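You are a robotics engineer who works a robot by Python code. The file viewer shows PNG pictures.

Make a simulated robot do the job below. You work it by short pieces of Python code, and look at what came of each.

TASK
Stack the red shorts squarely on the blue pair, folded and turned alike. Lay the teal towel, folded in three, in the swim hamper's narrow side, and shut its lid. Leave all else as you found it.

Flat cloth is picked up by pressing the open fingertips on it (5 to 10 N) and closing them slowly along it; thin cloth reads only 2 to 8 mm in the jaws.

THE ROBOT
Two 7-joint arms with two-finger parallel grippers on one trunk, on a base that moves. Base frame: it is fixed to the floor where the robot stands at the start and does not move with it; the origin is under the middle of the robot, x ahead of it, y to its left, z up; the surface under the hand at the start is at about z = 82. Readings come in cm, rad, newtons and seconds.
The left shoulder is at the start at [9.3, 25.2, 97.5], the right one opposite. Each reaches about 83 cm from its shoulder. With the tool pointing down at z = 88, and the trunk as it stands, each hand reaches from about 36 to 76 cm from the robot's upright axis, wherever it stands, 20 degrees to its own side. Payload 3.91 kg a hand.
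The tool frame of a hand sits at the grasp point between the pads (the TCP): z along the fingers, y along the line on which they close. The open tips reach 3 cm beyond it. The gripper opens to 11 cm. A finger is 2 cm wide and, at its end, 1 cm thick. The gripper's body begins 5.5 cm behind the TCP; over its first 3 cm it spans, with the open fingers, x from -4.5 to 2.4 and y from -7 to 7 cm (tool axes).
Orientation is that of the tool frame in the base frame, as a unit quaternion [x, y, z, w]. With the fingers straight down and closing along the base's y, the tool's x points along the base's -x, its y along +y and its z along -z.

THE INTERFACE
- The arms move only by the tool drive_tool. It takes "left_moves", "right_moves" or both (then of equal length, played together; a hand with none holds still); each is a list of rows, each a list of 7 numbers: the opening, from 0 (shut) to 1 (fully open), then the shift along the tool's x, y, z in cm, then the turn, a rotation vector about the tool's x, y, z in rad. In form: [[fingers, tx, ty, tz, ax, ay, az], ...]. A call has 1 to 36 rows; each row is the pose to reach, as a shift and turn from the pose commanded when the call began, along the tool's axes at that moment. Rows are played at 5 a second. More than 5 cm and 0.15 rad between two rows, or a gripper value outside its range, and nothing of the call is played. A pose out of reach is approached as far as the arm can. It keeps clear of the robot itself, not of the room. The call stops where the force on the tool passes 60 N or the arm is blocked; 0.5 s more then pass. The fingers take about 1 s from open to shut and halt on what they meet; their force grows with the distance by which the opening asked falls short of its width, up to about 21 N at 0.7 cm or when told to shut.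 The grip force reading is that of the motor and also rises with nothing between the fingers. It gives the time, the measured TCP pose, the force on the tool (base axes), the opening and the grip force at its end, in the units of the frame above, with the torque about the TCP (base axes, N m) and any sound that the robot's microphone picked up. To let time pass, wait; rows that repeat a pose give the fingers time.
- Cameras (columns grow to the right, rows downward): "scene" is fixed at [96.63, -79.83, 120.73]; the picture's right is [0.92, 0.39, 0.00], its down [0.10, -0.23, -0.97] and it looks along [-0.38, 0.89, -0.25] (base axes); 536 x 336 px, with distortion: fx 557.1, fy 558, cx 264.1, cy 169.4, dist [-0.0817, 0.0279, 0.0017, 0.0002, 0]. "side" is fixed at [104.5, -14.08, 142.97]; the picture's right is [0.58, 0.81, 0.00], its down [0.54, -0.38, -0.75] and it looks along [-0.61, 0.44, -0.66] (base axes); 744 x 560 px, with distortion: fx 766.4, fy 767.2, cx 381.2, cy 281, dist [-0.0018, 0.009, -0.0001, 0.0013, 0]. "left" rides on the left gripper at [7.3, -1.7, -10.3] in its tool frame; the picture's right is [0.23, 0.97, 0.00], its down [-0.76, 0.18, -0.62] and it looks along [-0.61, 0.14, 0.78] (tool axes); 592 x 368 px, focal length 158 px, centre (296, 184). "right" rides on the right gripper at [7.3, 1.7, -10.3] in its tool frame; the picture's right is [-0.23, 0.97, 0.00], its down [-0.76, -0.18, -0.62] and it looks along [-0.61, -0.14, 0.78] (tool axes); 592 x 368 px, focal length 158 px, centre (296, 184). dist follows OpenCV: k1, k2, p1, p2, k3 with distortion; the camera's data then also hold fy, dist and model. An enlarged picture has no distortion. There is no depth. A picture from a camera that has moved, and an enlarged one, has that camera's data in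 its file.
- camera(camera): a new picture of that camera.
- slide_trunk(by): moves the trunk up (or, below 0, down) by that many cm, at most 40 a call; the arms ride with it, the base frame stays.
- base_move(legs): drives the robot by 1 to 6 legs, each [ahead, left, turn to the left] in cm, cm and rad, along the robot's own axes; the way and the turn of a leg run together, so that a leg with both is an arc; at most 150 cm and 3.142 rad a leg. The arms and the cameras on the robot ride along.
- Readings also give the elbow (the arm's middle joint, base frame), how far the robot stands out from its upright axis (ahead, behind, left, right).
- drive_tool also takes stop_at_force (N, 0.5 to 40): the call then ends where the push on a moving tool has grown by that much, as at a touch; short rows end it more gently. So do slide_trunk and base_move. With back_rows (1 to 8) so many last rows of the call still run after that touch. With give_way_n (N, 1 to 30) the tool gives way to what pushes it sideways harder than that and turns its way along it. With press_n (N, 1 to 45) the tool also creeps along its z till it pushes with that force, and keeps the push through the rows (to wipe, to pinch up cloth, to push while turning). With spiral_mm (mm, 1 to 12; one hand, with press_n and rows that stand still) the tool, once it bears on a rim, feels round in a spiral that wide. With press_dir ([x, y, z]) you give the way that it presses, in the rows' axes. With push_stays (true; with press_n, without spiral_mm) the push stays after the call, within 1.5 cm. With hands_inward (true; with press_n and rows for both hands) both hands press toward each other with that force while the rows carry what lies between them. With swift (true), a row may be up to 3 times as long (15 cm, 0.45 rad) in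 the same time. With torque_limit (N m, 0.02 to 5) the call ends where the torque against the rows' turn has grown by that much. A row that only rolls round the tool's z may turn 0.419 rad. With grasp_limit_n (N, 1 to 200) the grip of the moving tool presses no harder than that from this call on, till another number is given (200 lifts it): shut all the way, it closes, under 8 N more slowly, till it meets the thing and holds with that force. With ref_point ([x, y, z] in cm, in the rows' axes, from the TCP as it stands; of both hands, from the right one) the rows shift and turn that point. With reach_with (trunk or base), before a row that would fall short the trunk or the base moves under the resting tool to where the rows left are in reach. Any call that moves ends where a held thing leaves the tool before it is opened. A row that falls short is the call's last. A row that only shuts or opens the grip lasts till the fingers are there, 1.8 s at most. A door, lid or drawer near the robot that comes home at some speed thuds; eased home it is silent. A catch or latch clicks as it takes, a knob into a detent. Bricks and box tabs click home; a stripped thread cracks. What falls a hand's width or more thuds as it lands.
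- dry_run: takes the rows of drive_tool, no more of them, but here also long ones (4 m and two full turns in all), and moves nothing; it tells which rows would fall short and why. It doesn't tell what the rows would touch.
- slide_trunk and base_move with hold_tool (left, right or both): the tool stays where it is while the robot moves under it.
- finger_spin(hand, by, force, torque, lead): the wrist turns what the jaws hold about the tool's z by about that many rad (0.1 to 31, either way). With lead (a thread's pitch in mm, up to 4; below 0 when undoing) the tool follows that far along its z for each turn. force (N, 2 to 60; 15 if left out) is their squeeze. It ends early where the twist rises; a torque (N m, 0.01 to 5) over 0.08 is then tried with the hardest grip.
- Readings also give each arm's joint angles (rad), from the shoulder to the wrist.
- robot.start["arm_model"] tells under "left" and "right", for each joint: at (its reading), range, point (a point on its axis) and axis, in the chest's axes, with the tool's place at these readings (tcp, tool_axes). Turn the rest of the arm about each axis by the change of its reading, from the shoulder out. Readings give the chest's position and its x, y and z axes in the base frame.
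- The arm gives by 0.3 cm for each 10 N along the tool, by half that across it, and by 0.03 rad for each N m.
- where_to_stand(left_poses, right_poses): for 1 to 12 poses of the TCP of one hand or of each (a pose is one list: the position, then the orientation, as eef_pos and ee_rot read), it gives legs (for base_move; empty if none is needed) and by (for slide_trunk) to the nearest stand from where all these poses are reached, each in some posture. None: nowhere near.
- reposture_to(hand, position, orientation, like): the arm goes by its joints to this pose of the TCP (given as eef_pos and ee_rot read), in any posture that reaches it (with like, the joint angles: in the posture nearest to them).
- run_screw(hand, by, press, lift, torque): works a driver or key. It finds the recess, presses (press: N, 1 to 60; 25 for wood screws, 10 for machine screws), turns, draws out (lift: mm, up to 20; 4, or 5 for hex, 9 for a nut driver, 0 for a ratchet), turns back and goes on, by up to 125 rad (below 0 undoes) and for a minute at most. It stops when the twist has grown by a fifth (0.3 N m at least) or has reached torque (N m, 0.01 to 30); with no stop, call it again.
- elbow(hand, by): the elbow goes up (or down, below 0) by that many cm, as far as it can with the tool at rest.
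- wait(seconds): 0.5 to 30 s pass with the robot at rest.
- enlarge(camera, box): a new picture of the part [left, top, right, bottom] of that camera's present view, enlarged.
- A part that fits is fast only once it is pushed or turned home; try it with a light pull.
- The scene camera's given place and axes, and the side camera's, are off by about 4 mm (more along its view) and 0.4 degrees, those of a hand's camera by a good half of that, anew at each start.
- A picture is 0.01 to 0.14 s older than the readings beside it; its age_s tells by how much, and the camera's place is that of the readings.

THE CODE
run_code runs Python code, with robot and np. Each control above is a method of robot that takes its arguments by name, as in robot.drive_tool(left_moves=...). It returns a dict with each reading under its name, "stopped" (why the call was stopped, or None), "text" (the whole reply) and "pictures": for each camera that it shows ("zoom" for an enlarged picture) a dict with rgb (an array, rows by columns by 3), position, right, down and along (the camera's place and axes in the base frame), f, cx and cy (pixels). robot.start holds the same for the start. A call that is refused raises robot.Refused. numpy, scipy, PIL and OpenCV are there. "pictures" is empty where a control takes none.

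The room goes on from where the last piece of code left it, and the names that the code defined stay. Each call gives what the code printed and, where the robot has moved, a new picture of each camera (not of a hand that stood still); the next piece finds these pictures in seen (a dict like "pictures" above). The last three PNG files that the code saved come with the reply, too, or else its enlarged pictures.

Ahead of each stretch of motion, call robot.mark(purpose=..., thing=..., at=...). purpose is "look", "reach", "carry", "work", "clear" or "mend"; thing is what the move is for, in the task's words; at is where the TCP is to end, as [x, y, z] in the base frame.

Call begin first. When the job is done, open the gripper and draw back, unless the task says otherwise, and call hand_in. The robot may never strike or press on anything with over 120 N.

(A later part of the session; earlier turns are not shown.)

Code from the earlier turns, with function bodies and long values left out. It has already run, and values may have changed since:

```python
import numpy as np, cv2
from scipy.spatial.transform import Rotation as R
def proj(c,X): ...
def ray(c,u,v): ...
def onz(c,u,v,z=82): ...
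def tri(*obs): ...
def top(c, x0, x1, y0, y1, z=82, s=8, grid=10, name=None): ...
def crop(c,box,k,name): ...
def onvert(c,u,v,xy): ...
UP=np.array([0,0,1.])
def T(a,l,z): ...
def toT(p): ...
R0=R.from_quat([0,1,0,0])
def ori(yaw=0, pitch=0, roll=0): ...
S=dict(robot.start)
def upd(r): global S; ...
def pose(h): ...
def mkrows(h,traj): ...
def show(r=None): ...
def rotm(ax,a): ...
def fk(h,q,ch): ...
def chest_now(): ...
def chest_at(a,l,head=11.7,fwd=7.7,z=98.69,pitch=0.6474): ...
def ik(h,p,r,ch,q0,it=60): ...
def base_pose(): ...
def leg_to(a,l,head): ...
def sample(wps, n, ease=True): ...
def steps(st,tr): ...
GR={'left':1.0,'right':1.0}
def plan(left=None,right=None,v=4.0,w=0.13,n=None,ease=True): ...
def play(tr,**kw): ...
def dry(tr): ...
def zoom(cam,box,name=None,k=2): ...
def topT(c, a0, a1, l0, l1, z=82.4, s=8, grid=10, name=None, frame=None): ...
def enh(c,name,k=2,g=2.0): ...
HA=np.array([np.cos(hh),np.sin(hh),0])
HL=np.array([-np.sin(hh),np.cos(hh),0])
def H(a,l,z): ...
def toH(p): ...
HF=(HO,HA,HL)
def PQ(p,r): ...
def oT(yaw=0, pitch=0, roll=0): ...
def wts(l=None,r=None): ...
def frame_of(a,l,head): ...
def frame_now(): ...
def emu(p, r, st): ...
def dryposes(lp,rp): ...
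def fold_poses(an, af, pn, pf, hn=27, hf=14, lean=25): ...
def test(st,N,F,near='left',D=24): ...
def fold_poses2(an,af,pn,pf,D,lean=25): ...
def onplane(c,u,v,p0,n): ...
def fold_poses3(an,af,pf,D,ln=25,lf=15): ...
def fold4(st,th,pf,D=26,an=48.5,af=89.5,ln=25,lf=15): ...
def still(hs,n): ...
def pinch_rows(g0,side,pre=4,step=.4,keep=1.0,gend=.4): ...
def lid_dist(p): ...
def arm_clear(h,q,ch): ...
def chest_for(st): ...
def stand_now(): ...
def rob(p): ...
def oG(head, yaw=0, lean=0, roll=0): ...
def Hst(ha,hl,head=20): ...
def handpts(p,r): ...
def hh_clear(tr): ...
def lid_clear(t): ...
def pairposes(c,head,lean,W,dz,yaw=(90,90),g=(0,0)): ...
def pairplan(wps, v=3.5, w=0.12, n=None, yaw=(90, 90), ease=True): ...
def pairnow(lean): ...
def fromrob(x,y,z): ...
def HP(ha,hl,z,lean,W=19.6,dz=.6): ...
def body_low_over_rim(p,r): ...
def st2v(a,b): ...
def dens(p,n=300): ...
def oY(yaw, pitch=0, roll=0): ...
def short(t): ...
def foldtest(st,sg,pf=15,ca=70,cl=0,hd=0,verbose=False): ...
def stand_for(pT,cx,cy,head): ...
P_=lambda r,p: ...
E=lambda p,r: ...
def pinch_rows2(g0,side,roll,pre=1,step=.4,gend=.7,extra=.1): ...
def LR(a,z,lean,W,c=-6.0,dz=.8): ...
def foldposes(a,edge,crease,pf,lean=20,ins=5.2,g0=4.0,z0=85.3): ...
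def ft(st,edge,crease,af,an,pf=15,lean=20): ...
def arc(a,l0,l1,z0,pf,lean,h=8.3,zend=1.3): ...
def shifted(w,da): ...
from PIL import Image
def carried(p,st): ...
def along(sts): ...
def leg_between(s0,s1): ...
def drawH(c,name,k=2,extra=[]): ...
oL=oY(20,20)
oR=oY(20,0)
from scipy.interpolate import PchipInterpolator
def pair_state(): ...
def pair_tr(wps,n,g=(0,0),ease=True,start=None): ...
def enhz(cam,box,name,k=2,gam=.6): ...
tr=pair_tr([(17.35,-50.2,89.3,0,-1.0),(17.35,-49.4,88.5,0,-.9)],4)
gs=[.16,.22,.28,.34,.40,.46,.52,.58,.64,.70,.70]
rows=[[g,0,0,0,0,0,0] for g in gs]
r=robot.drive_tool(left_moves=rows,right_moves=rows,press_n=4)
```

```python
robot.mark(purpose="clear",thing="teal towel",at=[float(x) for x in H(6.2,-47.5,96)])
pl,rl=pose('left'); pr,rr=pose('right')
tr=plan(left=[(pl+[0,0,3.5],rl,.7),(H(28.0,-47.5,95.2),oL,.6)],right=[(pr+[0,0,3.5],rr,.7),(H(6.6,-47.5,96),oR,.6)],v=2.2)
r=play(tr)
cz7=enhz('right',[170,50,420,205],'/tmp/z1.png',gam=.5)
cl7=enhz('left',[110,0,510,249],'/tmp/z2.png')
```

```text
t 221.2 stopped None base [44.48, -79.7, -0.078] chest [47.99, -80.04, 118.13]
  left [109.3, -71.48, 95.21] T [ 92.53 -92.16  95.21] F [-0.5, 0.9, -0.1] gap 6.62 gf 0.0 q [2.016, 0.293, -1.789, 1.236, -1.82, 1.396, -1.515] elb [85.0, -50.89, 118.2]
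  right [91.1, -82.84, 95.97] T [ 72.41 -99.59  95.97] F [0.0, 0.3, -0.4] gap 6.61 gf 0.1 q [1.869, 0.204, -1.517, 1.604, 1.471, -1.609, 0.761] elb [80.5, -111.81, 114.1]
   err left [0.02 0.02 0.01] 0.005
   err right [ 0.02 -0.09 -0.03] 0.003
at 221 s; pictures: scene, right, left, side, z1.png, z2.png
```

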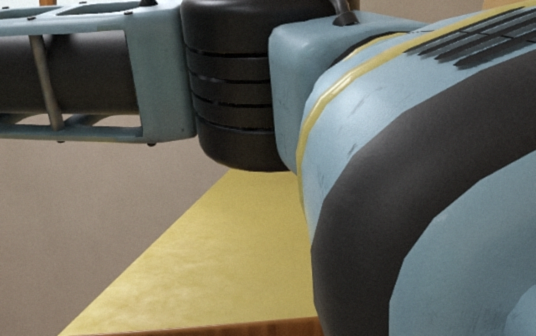

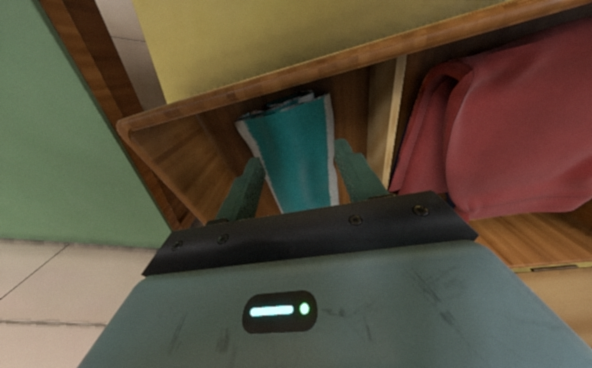

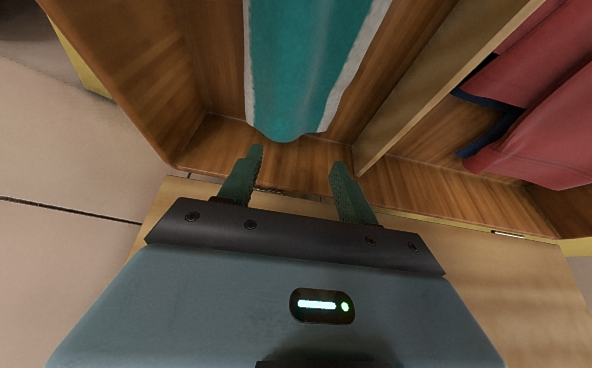

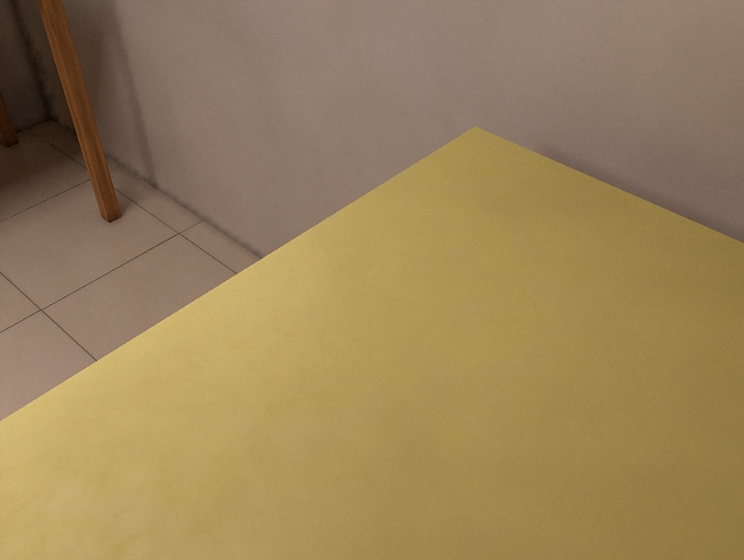

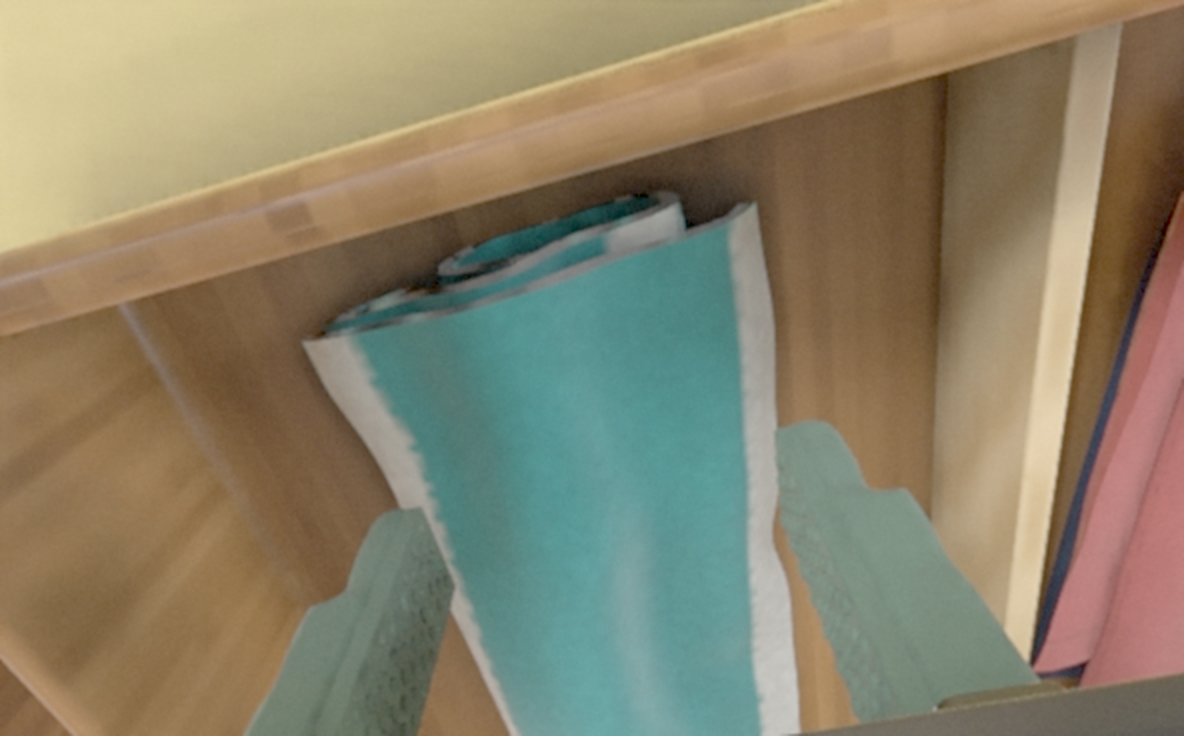

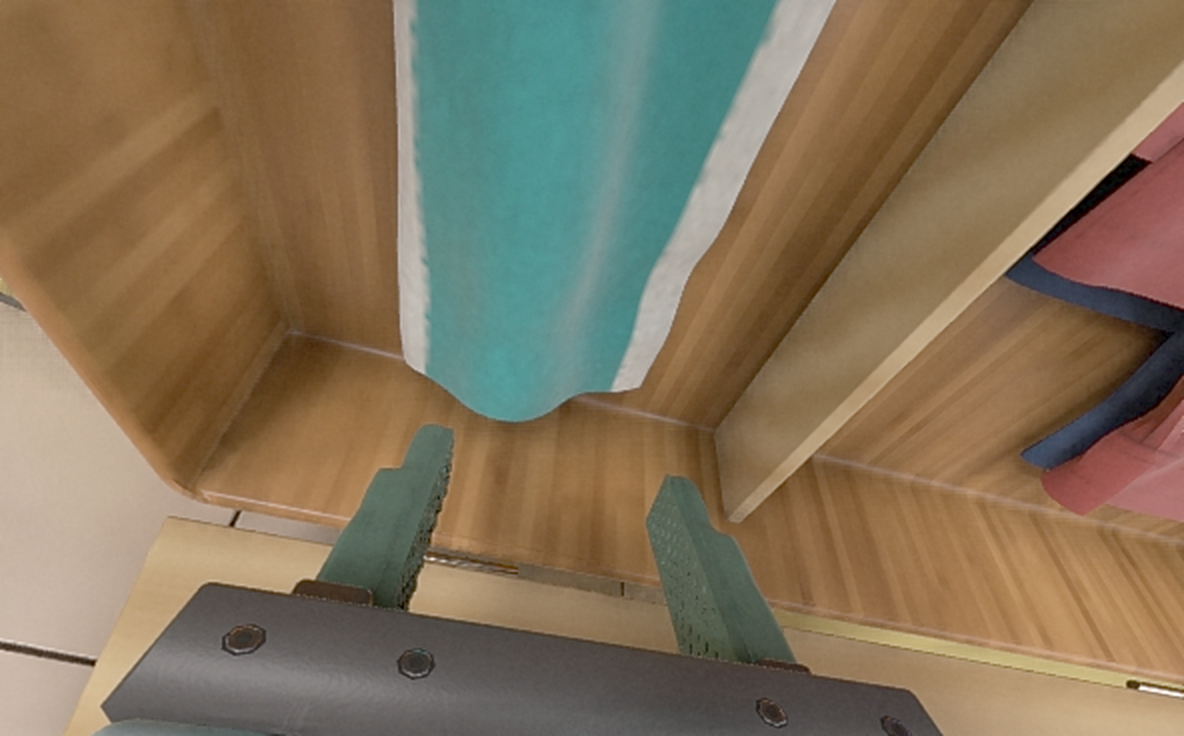

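```python
cz8=enhz('right',[225,75,345,149],'/tmp/z1.png',gam=.5)
cR=robot.camera(camera='right')['pictures']['right']; cL=robot.camera(camera='left')['pictures']['left']
a=topT(cR,-2,38,-64,-34,z=84.6,s=18,grid=2,frame=HF); b=topT(cL,-2,38,-64,-34,z=84.6,s=18,grid=2,frame=HF)
im=np.hstack([a,b]); im=np.clip((im/255.)**.6*255,0,255).astype(np.uint8); Image.fromarray(im).save('/tmp/top.png')
```

```text
at 221 s; pictures: z1.png, top.png
```

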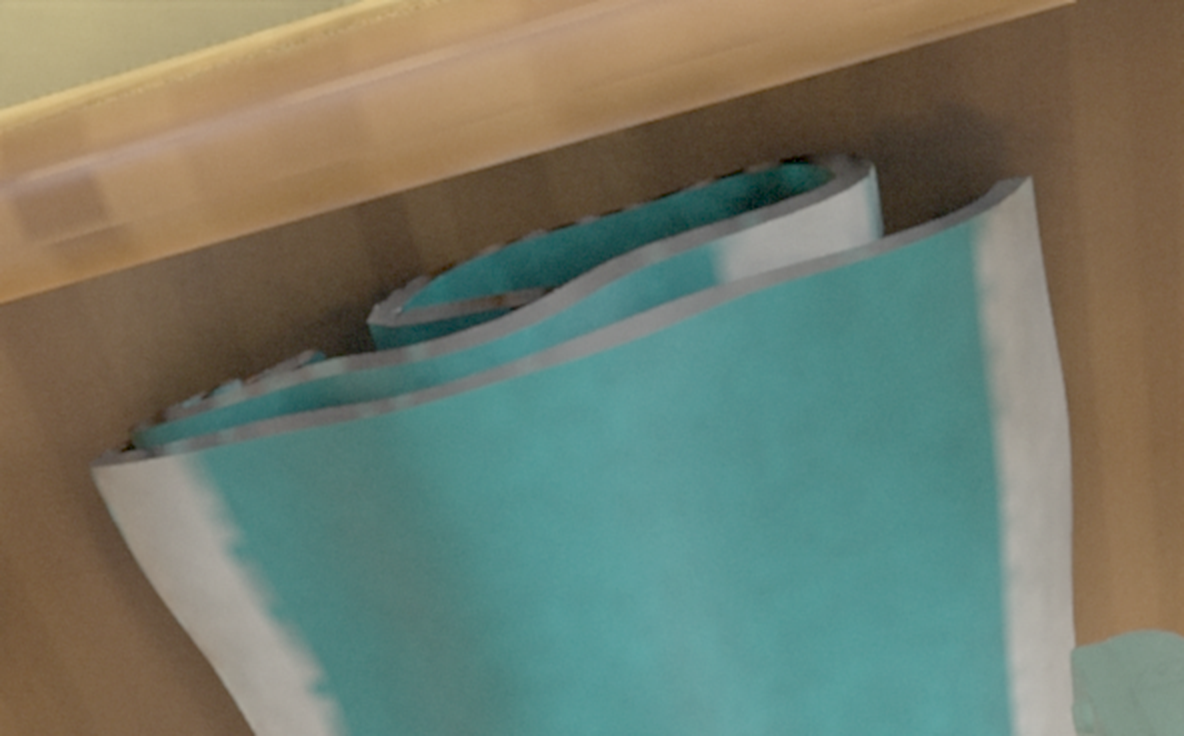

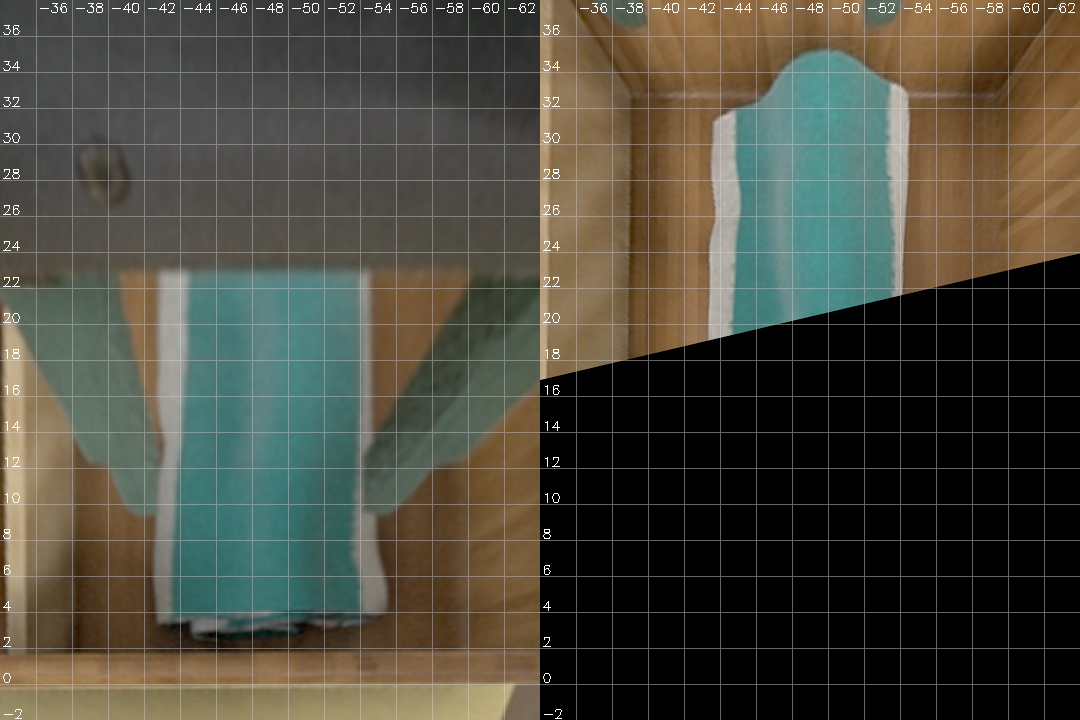

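```python
def tcp_for_tip(tip,o,y): return np.asarray(tip)-o.apply([0,y,3])
def body_ext(p,o):
    c=np.array([toH(p+o.apply([x,y,z])) for x in(-4.5,2.4) for y in(-7,7) for z in(-5.5,-8.5)])
    return c
oL1=oY(20,22,7); oR1=oY(20,0,7)
for nm,ha,hl,z,o in (('L',29.0,-53.1,84.0,oL1),('R',7.5,-52.9,84.55,oR1)):
    for d in (0,5.2):
        p=tcp_for_tip(H(ha,hl-d,z),o,-6); c=body_ext(p,o)
        print(nm,d,toH(p),'body right',c[c[:,1].argsort()[:3]].round(1).tolist(),'left tip',toH(p+o.apply([0,6,3])),'left finger up',toH(p+o.apply([0,7.3,-2])),'cam',toH(p+o.apply([7.3,0,-10.3])))
lp=[(tcp_for_tip(H(29,-53.1-d,z),oL1,-6),oL1) for d,z in((0,85.5),(0,83.8),(5.2,83.8),(5.2,87))]
rp=[(tcp_for_tip(H(7.5,-52.9-d,z+.55),oR1,-6),oR1) for d,z in((0,85.5),(0,83.8),(5.2,83.8),(5.2,87))]
print(dryposes(lp,rp))
q,e,jp=ik('left',*lp[2],chest_now(),S['left_joint angles']); print(q.round(2),e,np.linalg.norm(jp[5]-jp[1]))
print(hh_clear({'left':[(*x,1) for x in lp],'right':[(*x,1) for x in rp]}))
# the right wall as the hand cameras see it
drawH(cL,'/tmp/l.png'); drawH(cR,'/tmp/r.png')
```

```text
L 0 [ 27.88 -47.48  87.49] body right [[28.9, -55.6, 96.1], [22.5, -55.3, 93.6], [30.0, -55.3, 93.4]] left tip [ 29.   -41.19  85.46] left finger up [ 27.13 -40.46  90.22] cam [ 17.25 -48.31  94.26]
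L 5.2 [ 27.88 -52.68  87.49] body right [[28.9, -60.8, 96.1], [22.5, -60.5, 93.6], [30.0, -60.5, 93.4]] left tip [ 29.   -46.39  85.46] left finger up [ 27.13 -45.66  90.22] cam [ 17.25 -53.51  94.26]
R 0 [  7.5  -47.31  88.26] body right [[12.0, -55.3, 95.8], [5.1, -55.3, 95.8], [5.1, -54.9, 92.9]] left tip [  7.5  -40.99  86.01] left finger up [  7.5  -40.31  91.13] cam [  0.2  -48.57  98.48]
R 5.2 [  7.5  -52.51  88.26] body right [[12.0, -60.5, 95.8], [5.1, -60.5, 95.8], [5.1, -60.1, 92.9]] left tip [  7.5  -46.19  86.01] left finger up [  7.5  -45.51  91.13] cam [  0.2  -53.77  98.48]
every row is in reach
[ 1.85 -0.05 -1.85  0.67 -1.84  1.35 -1.71] 0.003561769921897944 62.439028647700866
[5.3, 5.3, 5.3, 5.3]
at 221 s; pictures: scene, side, l.png, r.png
```

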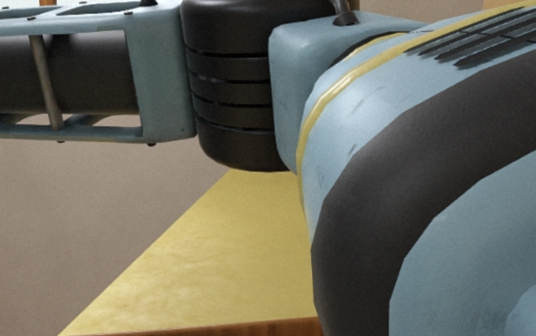

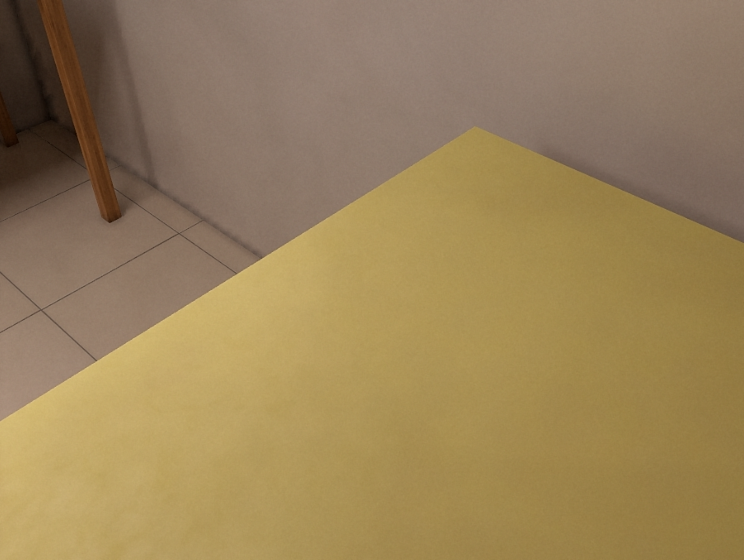

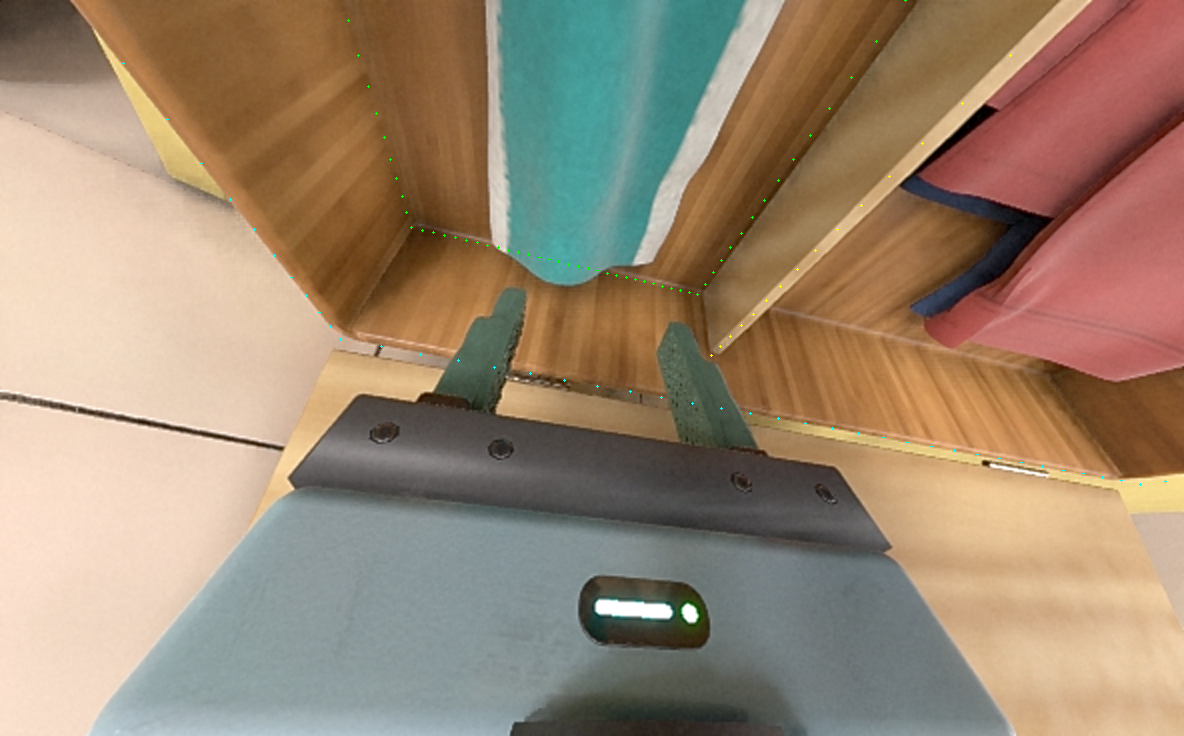

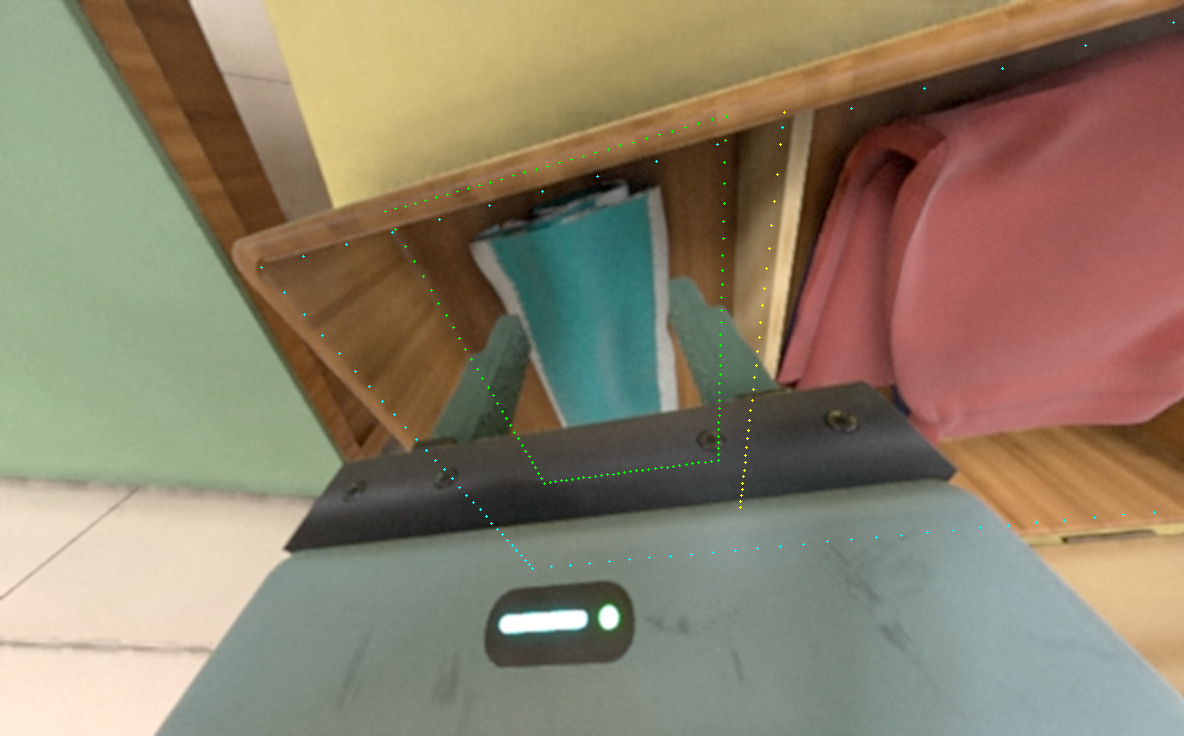

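```python
oL1=oY(20,21,6); oR1=oY(20,0,6)
pL=tcp_for_tip(H(29.2,-53.0,85.2),oL1,-6); pR=tcp_for_tip(H(7.0,-52.8,85.6),oR1,-6)
robot.mark(purpose="mend",thing="teal towel (smooth out the pleat, right side)",at=[float(x) for x in pR-HL*4.8-UP*1.0])
tr=plan(left=[(pL+[0,0,3],oL1,1),(pL,oL1,1)],right=[(pR+[0,0,3],oR1,1),(pR,oR1,1)],v=1.8)
print(len(tr['left']),hh_clear(tr),dry(tr)[:100])
r=play(tr)
def drag_rows(h,d,pre=3,step=.5,post=1):
    p0,r0=pose(h); n=int(np.ceil(abs(d)/step))
    return mkrows(h,[(p0,r0,GR[h])]*pre+[(p0+HL*d*(i+1)/n,r0,GR[h]) for i in range(n)]+[(p0+HL*d,r0,GR[h])]*post)
def tips():
    for h in('left','right'):
        p,o=pose(h); g=S[h+'_finger_gap']/2+.5
        print(h,'tips R',toH(p+o.apply([0,-g,3])),'L',toH(p+o.apply([0,g,3])),'F',np.round([np.dot(S[h+'_wrist_force'],x) for x in(HA,HL,UP)],1),'M',S[h+'_moment'])
tips()
r=robot.drive_tool(left_moves=drag_rows('left',-2.5),right_moves=drag_rows('right',-2.5),press_n=6); upd(r); show(r); tips()
_=enhz('right',[150,50,440,230],'/tmp/z1.png',gam=.5)
_=enhz('left',[110,0,510,249],'/tmp/z2.png')
```

```text
5 [6.4, 6.2, 6.2, 6.2, 6.2] every row is in reach
t 222.5 stopped None base [44.48, -79.7, -0.078] chest [48.0, -80.04, 118.13]
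  left [109.29, -71.32, 88.61] T [ 92.56 -92.    88.61] F [-0.6, 0.9, 0.2] gap 11.0 gf 0.0 q [1.916, 0.197, -1.855, 1.084, -1.857, 1.386, -1.553] elb [85.11, -53.98, 114.7]
  right [91.33, -82.22, 89.16] T [ 72.76 -99.03  89.16] F [0.0, 0.2, 0.7] gap 11.0 gf 0.0 q [1.728, 0.216, -1.532, 1.536, 1.415, -1.477, 0.677] elb [79.59, -112.11, 109.39]
   err left [-0.01 -0.03 -0.  ] 0.005
   err right [ 0.1   0.01 -0.05] 0.008
left tips R [ 29.2  -53.01  85.18] L [ 29.15 -41.08  86.47] F [-0.   1.1  0.2] M [-0.11, -0.07, -0.05]
right tips R [  7.12 -52.82  85.51] L [  7.09 -40.89  86.84] F [0.1 0.2 0.7] M [-0.05, -0.01, 0.0]
t 224.8 stopped None base [44.48, -79.7, -0.078] chest [47.99, -80.02, 118.13]
  left [111.03, -72.93, 86.73] T [ 93.93 -93.93  86.73] F [-0.7, 0.1, 0.5] gap 11.0 gf 0.1 q [1.864, 0.091, -1.852, 0.88, -1.855, 1.344, -1.637] elb [84.9, -57.5, 112.9]
  right [92.51, -84.23, 87.97] T [  73.51 -101.24   87.97] F [0.0, 0.4, 1.1] gap 10.99 gf 0.0 q [1.71, 0.253, -1.532, 1.511, 1.405, -1.461, 0.618] elb [79.2, -113.31, 108.89]
left tips R [ 29.82 -55.31  83.32] L [ 29.8  -43.37  84.57] F [-0.5  0.5  0.5] M [-0.09, -0.19, -0.05]
right tips R [  7.08 -55.15  84.34] L [  7.04 -43.23  85.64] F [0.2 0.3 1.1] M [-0.07, -0.03, 0.0]
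at 225 s; pictures: scene, right, left, side, z1.png, z2.png
```

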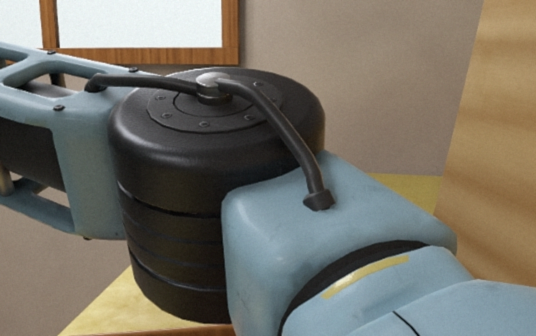

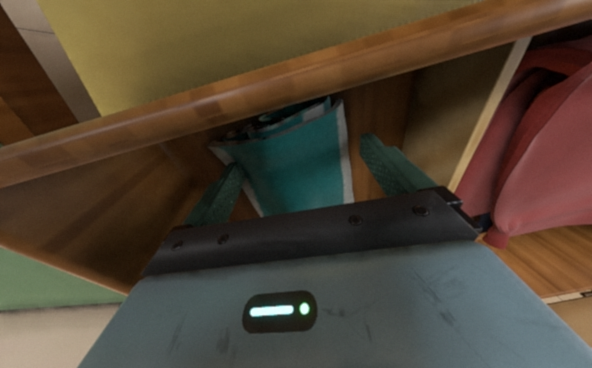

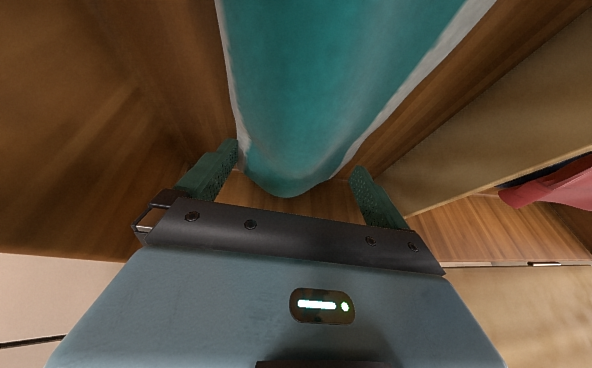

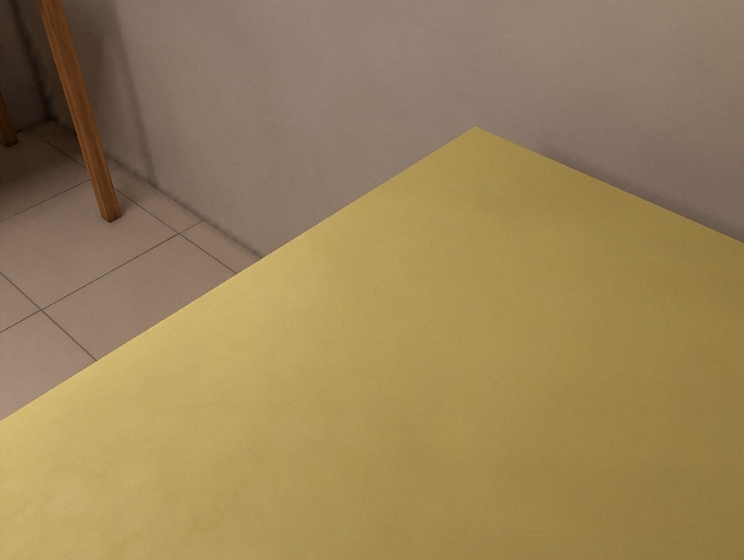

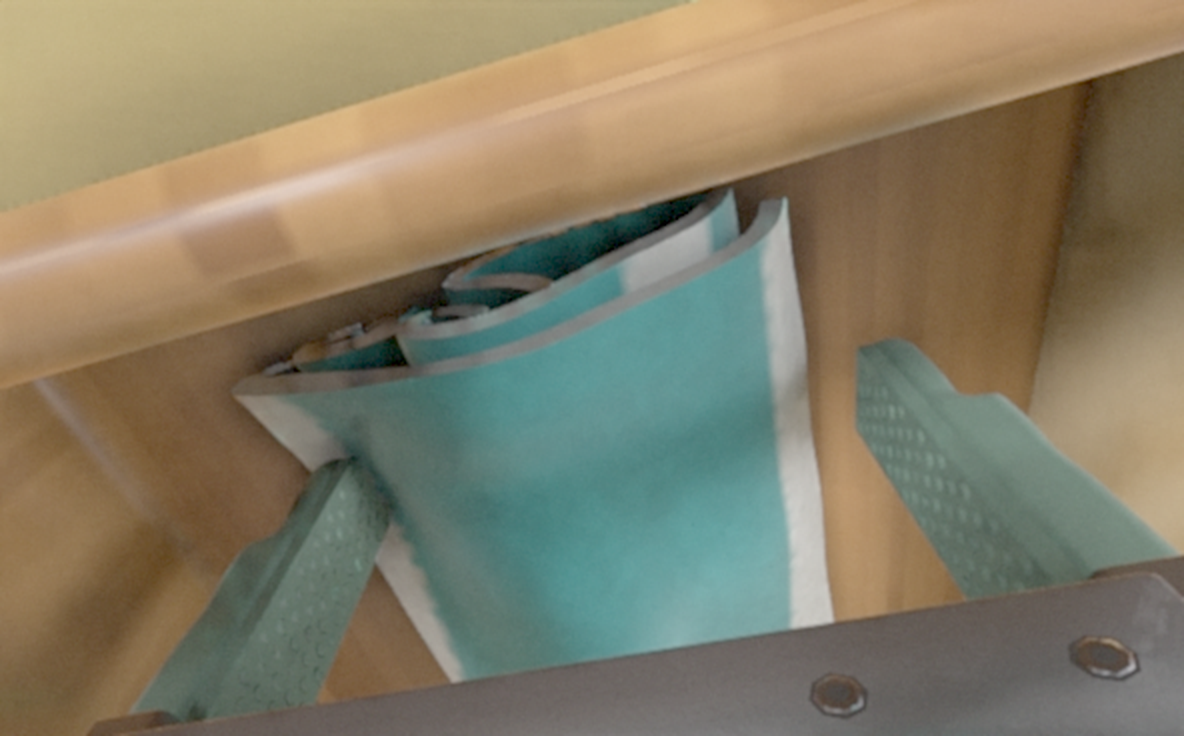

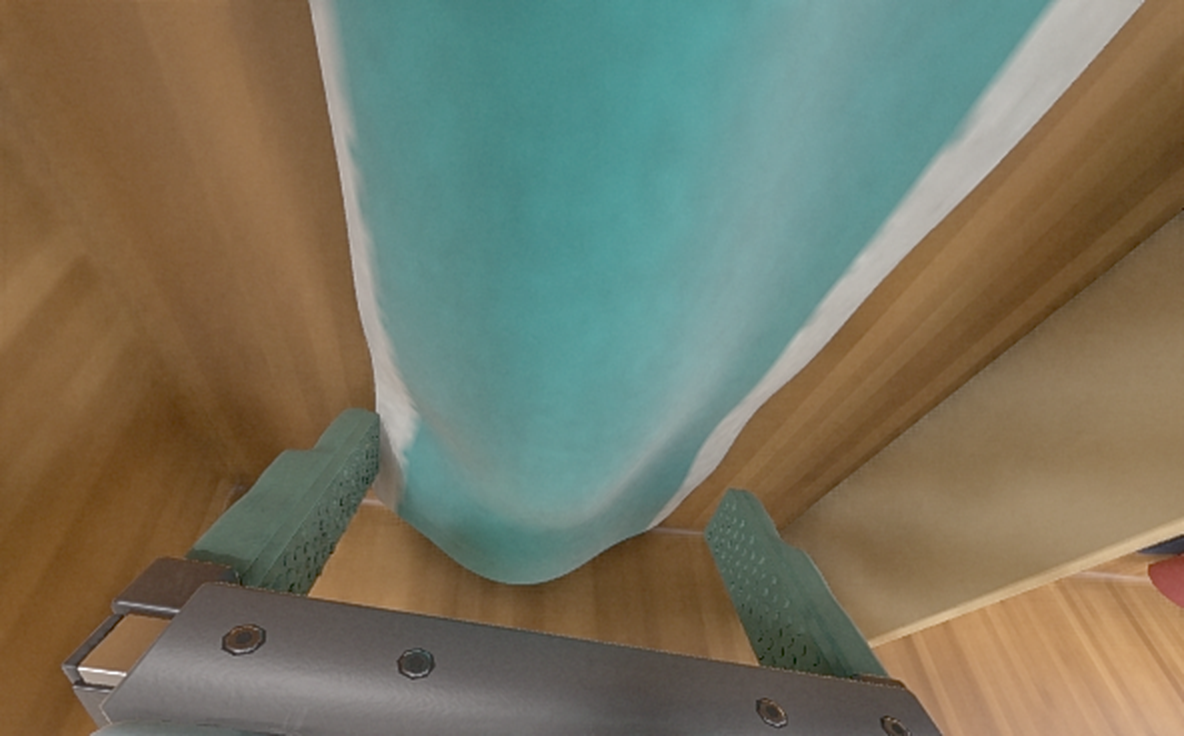

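```python
cz9=enhz('right',[200,85,345,175],'/tmp/z1.png',gam=.45)
cR2=robot.camera(camera='right')['pictures']['right']; cL2=robot.camera(camera='left')['pictures']['left']
a=topT(cR2,-2,38,-64,-34,z=84.4,s=18,grid=2,frame=HF); b=topT(cL2,-2,38,-64,-34,z=84.4,s=18,grid=2,frame=HF)
im=np.hstack([a,b]); im=np.clip((im/255.)**.6*255,0,255).astype(np.uint8); Image.fromarray(im).save('/tmp/top.png')
print(r['text'])
```

```text
t: 224.8
left_eef_pos: [111.03, -72.93, 86.73]
left_ee_rot: [-0.26, 0.947, 0.099, 0.161]
left_wrist_force: [-0.7, 0.1, 0.5]
left_moment: [-0.09, -0.19, -0.05]
left_finger_gap: 11.0
left_grip_force: 0.1
left_joint angles: [1.864, 0.091, -1.852, 0.88, -1.855, 1.344, -1.637]
left_elbow: [84.9, -57.5, 112.9]
right_eef_pos: [92.51, -84.23, 87.97]
right_ee_rot: [-0.274, 0.96, 0.053, -0.012]
right_wrist_force: [0.0, 0.4, 1.1]
right_moment: [-0.07, -0.03, 0.0]
right_finger_gap: 10.99
right_grip_force: 0.0
right_joint angles: [1.71, 0.253, -1.532, 1.511, 1.405, -1.461, 0.618]
right_elbow: [79.2, -113.31, 108.89]
left joints allow a turn about the tool's z of: [1.222, -4.712]
right joints allow a turn about the tool's z of: [2.443, -3.491]
trunk travel left (down, up): [-43.3, 8.1]
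robot x, y, heading: [44.48, -79.7, -0.078]
stands out: [71.0, 28.0, 33.0, 37.0]
chest position: [47.99, -80.02, 118.13]
chest axes: [[0.9177, -0.0735, -0.3905], [0.0798, 0.9968, -0.0001], [0.3893, -0.0311, 0.9206]]
stops so far: 1
at 225 s; pictures: z1.png, top.png
```

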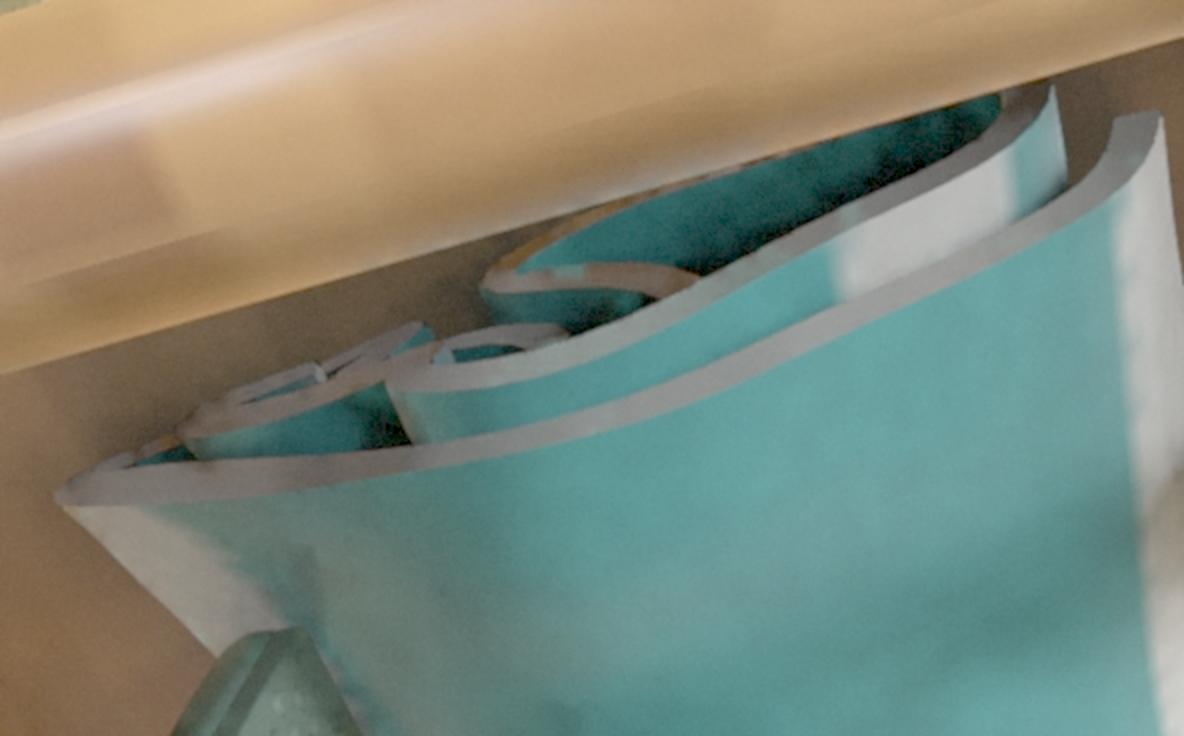

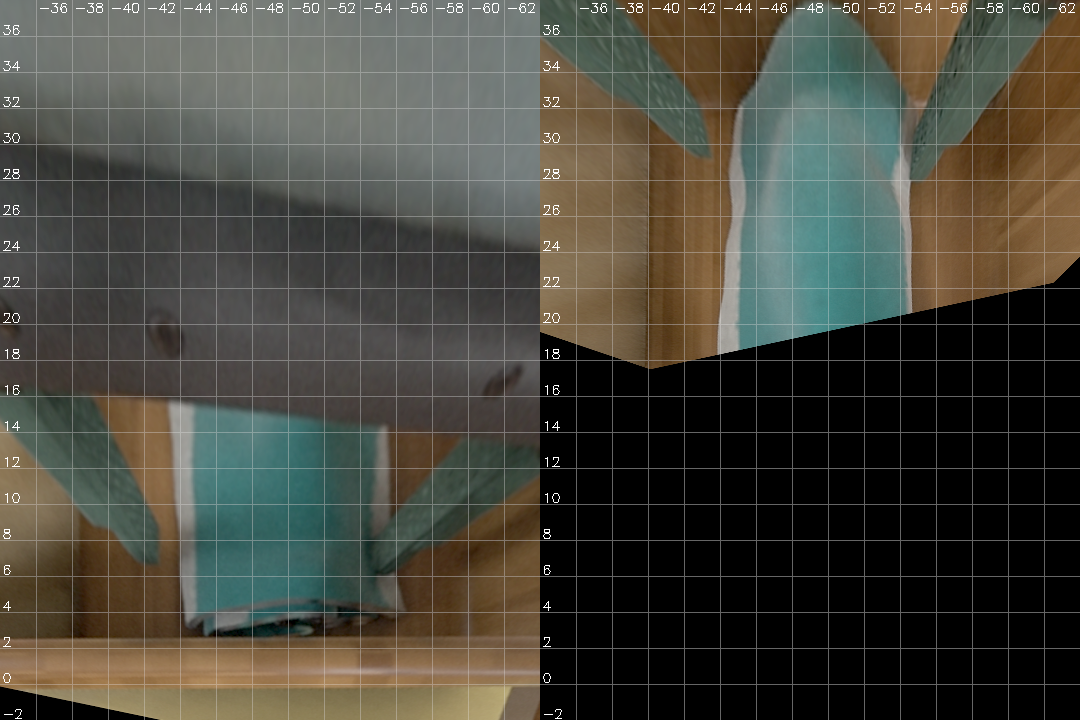

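```python
def tipway(h,ha,pitch,wps,n,side=-1):
    # wps: (hl, z, opening cm, roll) of one fingertip, from where it is now
    p,o=pose(h); g=GR[h]*11; t0=toH(p+o.apply([0,side*(g/2+.5),3]))
    e=(R.from_euler('z',31.7,degrees=True).inv()*o*R0.inv()).as_euler('XYZ',degrees=True)
    W=np.array([[t0[1],t0[2],g,e[0],t0[0],-e[1]]]+[list(w)+[ha,pitch] for w in wps],float)
    f=PchipInterpolator(np.r_[0,np.cumsum(n)],W); out=[]
    for k in range(1,sum(n)+1):
        x=f(k); oo=oY(20,x[5],x[3]); out.append((tcp_for_tip(H(x[4],x[0],x[1]),oo,side*(x[2]/2+.5)),oo,x[2]/11))
    return out
n=[3,4,2,2,2,2]
wl=[(-55.4,88.3,11,4),(-47.2,89.2,4.2,-5),(-46.4,86.6,3.7,-7),(-47.1,85.3,3.9,-8),(-48.5,84.7,4.3,-8),(-49.9,84.3,4.6,-8)]
wr=[(-55.2,88.7,11,4),(-47.0,89.6,4.2,-5),(-46.2,87.0,3.7,-7),(-46.9,85.7,3.9,-8),(-48.4,85.1,4.3,-8),(-49.9,84.7,4.6,-8)]
tr={'left':tipway('left',29.4,20,wl,n),'right':tipway('right',6.8,0,wr,n)}
for h in tr:
    print(h)
    for p,o,g in tr[h]:
        y=g*5.5; print('  ',toH(p),round(g*11,1),'Ltip',toH(p+o.apply([0,y+.5,3])),'Lup',toH(p+o.apply([0,y+1.8,-1]))[1:],'body',toH(p+o.apply([2.4,7,-5.5]))[1:],toH(p+o.apply([2.4,-7,-5.5]))[1:])
print(hh_clear(tr),dry(tr)[:200])
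```

```text
left
   [ 28.57 -49.68  88.92] 11.0 Ltip [ 29.62 -43.43  86.72] Lup [-42.51  90.58] body [-43.15  93.91] [-57.08  92.52]
   [ 28.43 -49.66  90.66] 11.0 Ltip [ 29.46 -43.44  88.37] Lup [-42.47  92.22] body [-43.06  95.58] [-57.01  94.37]
   [ 28.37 -49.61  91.53] 11.0 Ltip [ 29.4  -43.43  89.14] Lup [-42.39  92.98] body [-42.93  96.36] [-56.9   95.38]
   [ 28.37 -48.85  91.71] 10.0 Ltip [ 29.4  -43.23  89.11] Lup [-42.08  92.92] body [-42.02  96.33] [-56.01  95.77]
   [ 28.37 -47.19  91.75] 7.8 Ltip [ 29.4  -42.81  88.9 ] Lup [-41.49  92.65] body [-40.17  96.05] [-54.17  96.14]
   [ 28.37 -45.44  91.78] 5.5 Ltip [ 29.4  -42.35  88.79] Lup [-40.85  92.48] body [-38.22  95.75] [-52.2   96.49]
   [ 28.37 -44.36  91.78] 4.2 Ltip [ 29.4  -42.02  88.75] Lup [-40.4   92.38] body [-37.01  95.5 ] [-50.96  96.72]
   [ 28.37 -43.93  90.66] 3.8 Ltip [ 29.4  -41.82  87.6 ] Lup [-40.13  91.19] body [-36.5   94.23] [-50.42  95.73]
   [ 28.37 -43.72  89.11] 3.7 Ltip [ 29.4  -41.74  86.03] Lup [-39.99  89.6 ] body [-36.25  92.57] [-50.14  94.28]
   [ 28.37 -43.9   88.31] 3.8 Ltip [ 29.4  -41.91  85.2 ] Lup [-40.12  88.75] body [-36.38  91.69] [-50.25  93.55]
   [ 28.37 -44.28  87.75] 3.9 Ltip [ 29.4  -42.25  84.62] Lup [-40.44  88.16] body [-36.74  91.08] [-50.61  93.03]
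   [ 28.37 -44.83  87.39] 4.1 Ltip [ 29.4  -42.7   84.25] Lup [-40.89  87.79] body [-37.29  90.73] [-51.16  92.67]
   [ 28.37 -45.48  87.12] 4.3 Ltip [ 29.4  -43.25  83.96] Lup [-41.44  87.5 ] body [-37.95  90.45] [-51.81  92.4 ]
   [ 28.37 -46.1   86.89] 4.5 Ltip [ 29.4  -43.79  83.72] Lup [-41.98  87.26] body [-38.57  90.22] [-52.43  92.17]
   [ 28.37 -46.73  86.7 ] 4.6 Ltip [ 29.4  -44.35  83.52] Lup [-42.54  87.06] body [-39.2   90.03] [-53.06  91.98]
right
   [  6.94 -49.52  89.86] 11.0 Ltip [  6.95 -43.25  87.48] Lup [-42.36  91.59] body [-43.12  96.03] [-57.05  94.61]
   [  6.84 -49.49  91.35] 11.0 Ltip [  6.84 -43.24  88.88] Lup [-42.3   92.98] body [-43.    97.44] [-56.94  96.21]
   [  6.8  -49.42  92.11] 11.0 Ltip [  6.8  -43.23  89.54] Lup [-42.21  93.62] body [-42.82  98.09] [-56.79  97.11]
   [  6.8  -48.65  92.28] 10.0 Ltip [  6.8  -43.03  89.5 ] Lup [-41.89  93.54] body [-41.87  98.05] [-55.86  97.5 ]
   [  6.8  -46.99  92.32] 7.8 Ltip [  6.8  -42.61  89.29] Lup [-41.28  93.28] body [-39.95  97.78] [-53.95  97.87]
   [  6.8  -45.23  92.36] 5.5 Ltip [  6.8  -42.15  89.19] Lup [-40.64  93.11] body [-37.95  97.48] [-51.93  98.22]
   [  6.8  -44.15  92.36] 4.2 Ltip [  6.8  -41.82  89.15] Lup [-40.18  93.02] body [-36.7   97.23] [-50.64  98.45]
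   [  6.8  -43.71  91.24] 3.8 Ltip [  6.8  -41.62  88.  ] Lup [-39.9   91.83] body [-36.16  95.96] [-50.08  97.46]
   [  6.8  -43.5   89.69] 3.7 Ltip [  6.8  -41.54  86.43] Lup [-39.76  90.24] body [-35.88  94.3 ] [-49.78  96.  ]
   [  6.8  -43.67  88.89] 3.8 Ltip [  6.8  -41.71  85.6 ] Lup [-39.88  89.39] body [-36.    93.41] [-49.87  95.28]
   [  6.8  -44.06  88.33] 3.9 Ltip [  6.8  -42.05  85.02] Lup [-40.2  88.8] body [-36.36  92.8 ] [-50.22  94.75]
   [  6.8  -44.64  87.97] 4.1 Ltip [  6.8  -42.54  84.65] Lup [-40.7   88.43] body [-36.95  92.45] [-50.81  94.39]
   [  6.8  -45.36  87.7 ] 4.3 Ltip [  6.8  -43.15  84.36] Lup [-41.31  88.14] body [-37.66  92.17] [-51.52  94.12]
   [  6.8  -46.03  87.47] 4.5 Ltip [  6.8  -43.74  84.12] Lup [-41.9  87.9] body [-38.33  91.94] [-52.19  93.89]
   [  6.8  -46.71  87.28] 4.6 Ltip [  6.8  -44.35  83.92] Lup [-42.51  87.7 ] body [-39.01  91.75] [-52.88  93.7 ]
[6.8, 6.7, 6.7, 6.7, 6.7, 6.7, 6.7, 6.7, 6.7, 6.7, 6.7, 6.7, 6.7, 6.7, 6.7] every row is in reach
at 225 s; pictures: scene, side
```

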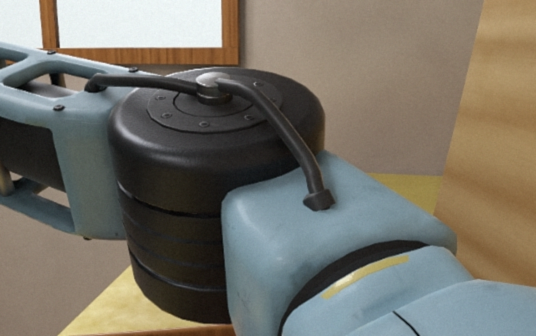

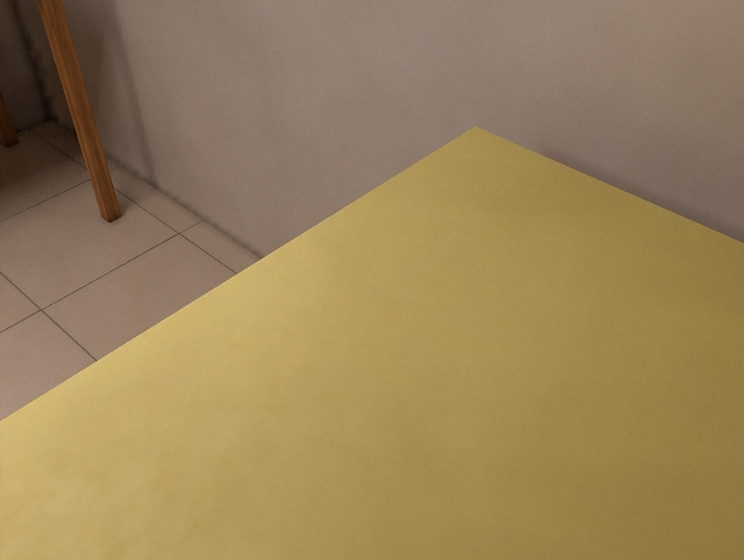

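```python
n=[3,5,2,2,2,2]
wl[0]=(-55.4,88.6,11,4); wl[1]=(-47.2,90.0,4.2,-5); wr[0]=(-55.2,89.0,11,4); wr[1]=(-47.0,90.4,4.2,-5)
tr={'left':tipway('left',29.4,20,wl,n),'right':tipway('right',6.8,0,wr,n)}
robot.mark(purpose="mend",thing="teal towel (take its left edge to lay it flat)",at=[float(x) for x in tr['right'][-1][0]])
r=play(tr,stop_at_force=8); tips()
cz10=enhz('right',[180,70,410,213],'/tmp/z1.png',gam=.5)
cl10=enhz('left',[110,0,510,249],'/tmp/z2.png')
```

```text
t 232.6 stopped None base [44.48, -79.69, -0.078] chest [47.96, -79.99, 118.13]
  left [109.16, -70.6, 86.72] T [ 92.58 -91.27  86.72] F [-1.5, 2.0, 1.4] gap 4.56 gf 0.0 q [1.868, 0.361, -1.808, 1.283, -1.967, 1.171, -1.419] elb [84.4, -48.59, 113.31]
  right [90.8, -81.81, 87.33] T [ 72.32 -98.52  87.33] F [-1.0, 2.4, 2.1] gap 4.54 gf 0.1 q [1.761, 0.113, -1.653, 1.536, 1.271, -1.566, 0.815] elb [80.29, -108.7, 110.11]
   err left [-0.04  0.05  0.02] 0.005
   err right [-0.03  0.16  0.05] 0.004
left tips R [ 29.39 -49.8   84.3 ] L [ 29.39 -44.3   83.55] F [-0.2  2.5  1.4] M [-0.14, -0.06, -0.06]
right tips R [  6.85 -49.73  84.75] L [  6.85 -44.24  83.97] F [0.4 2.6 2.1] M [-0.03, -0.01, 0.01]
at 233 s; pictures: scene, right, left, side, z1.png, z2.png
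```

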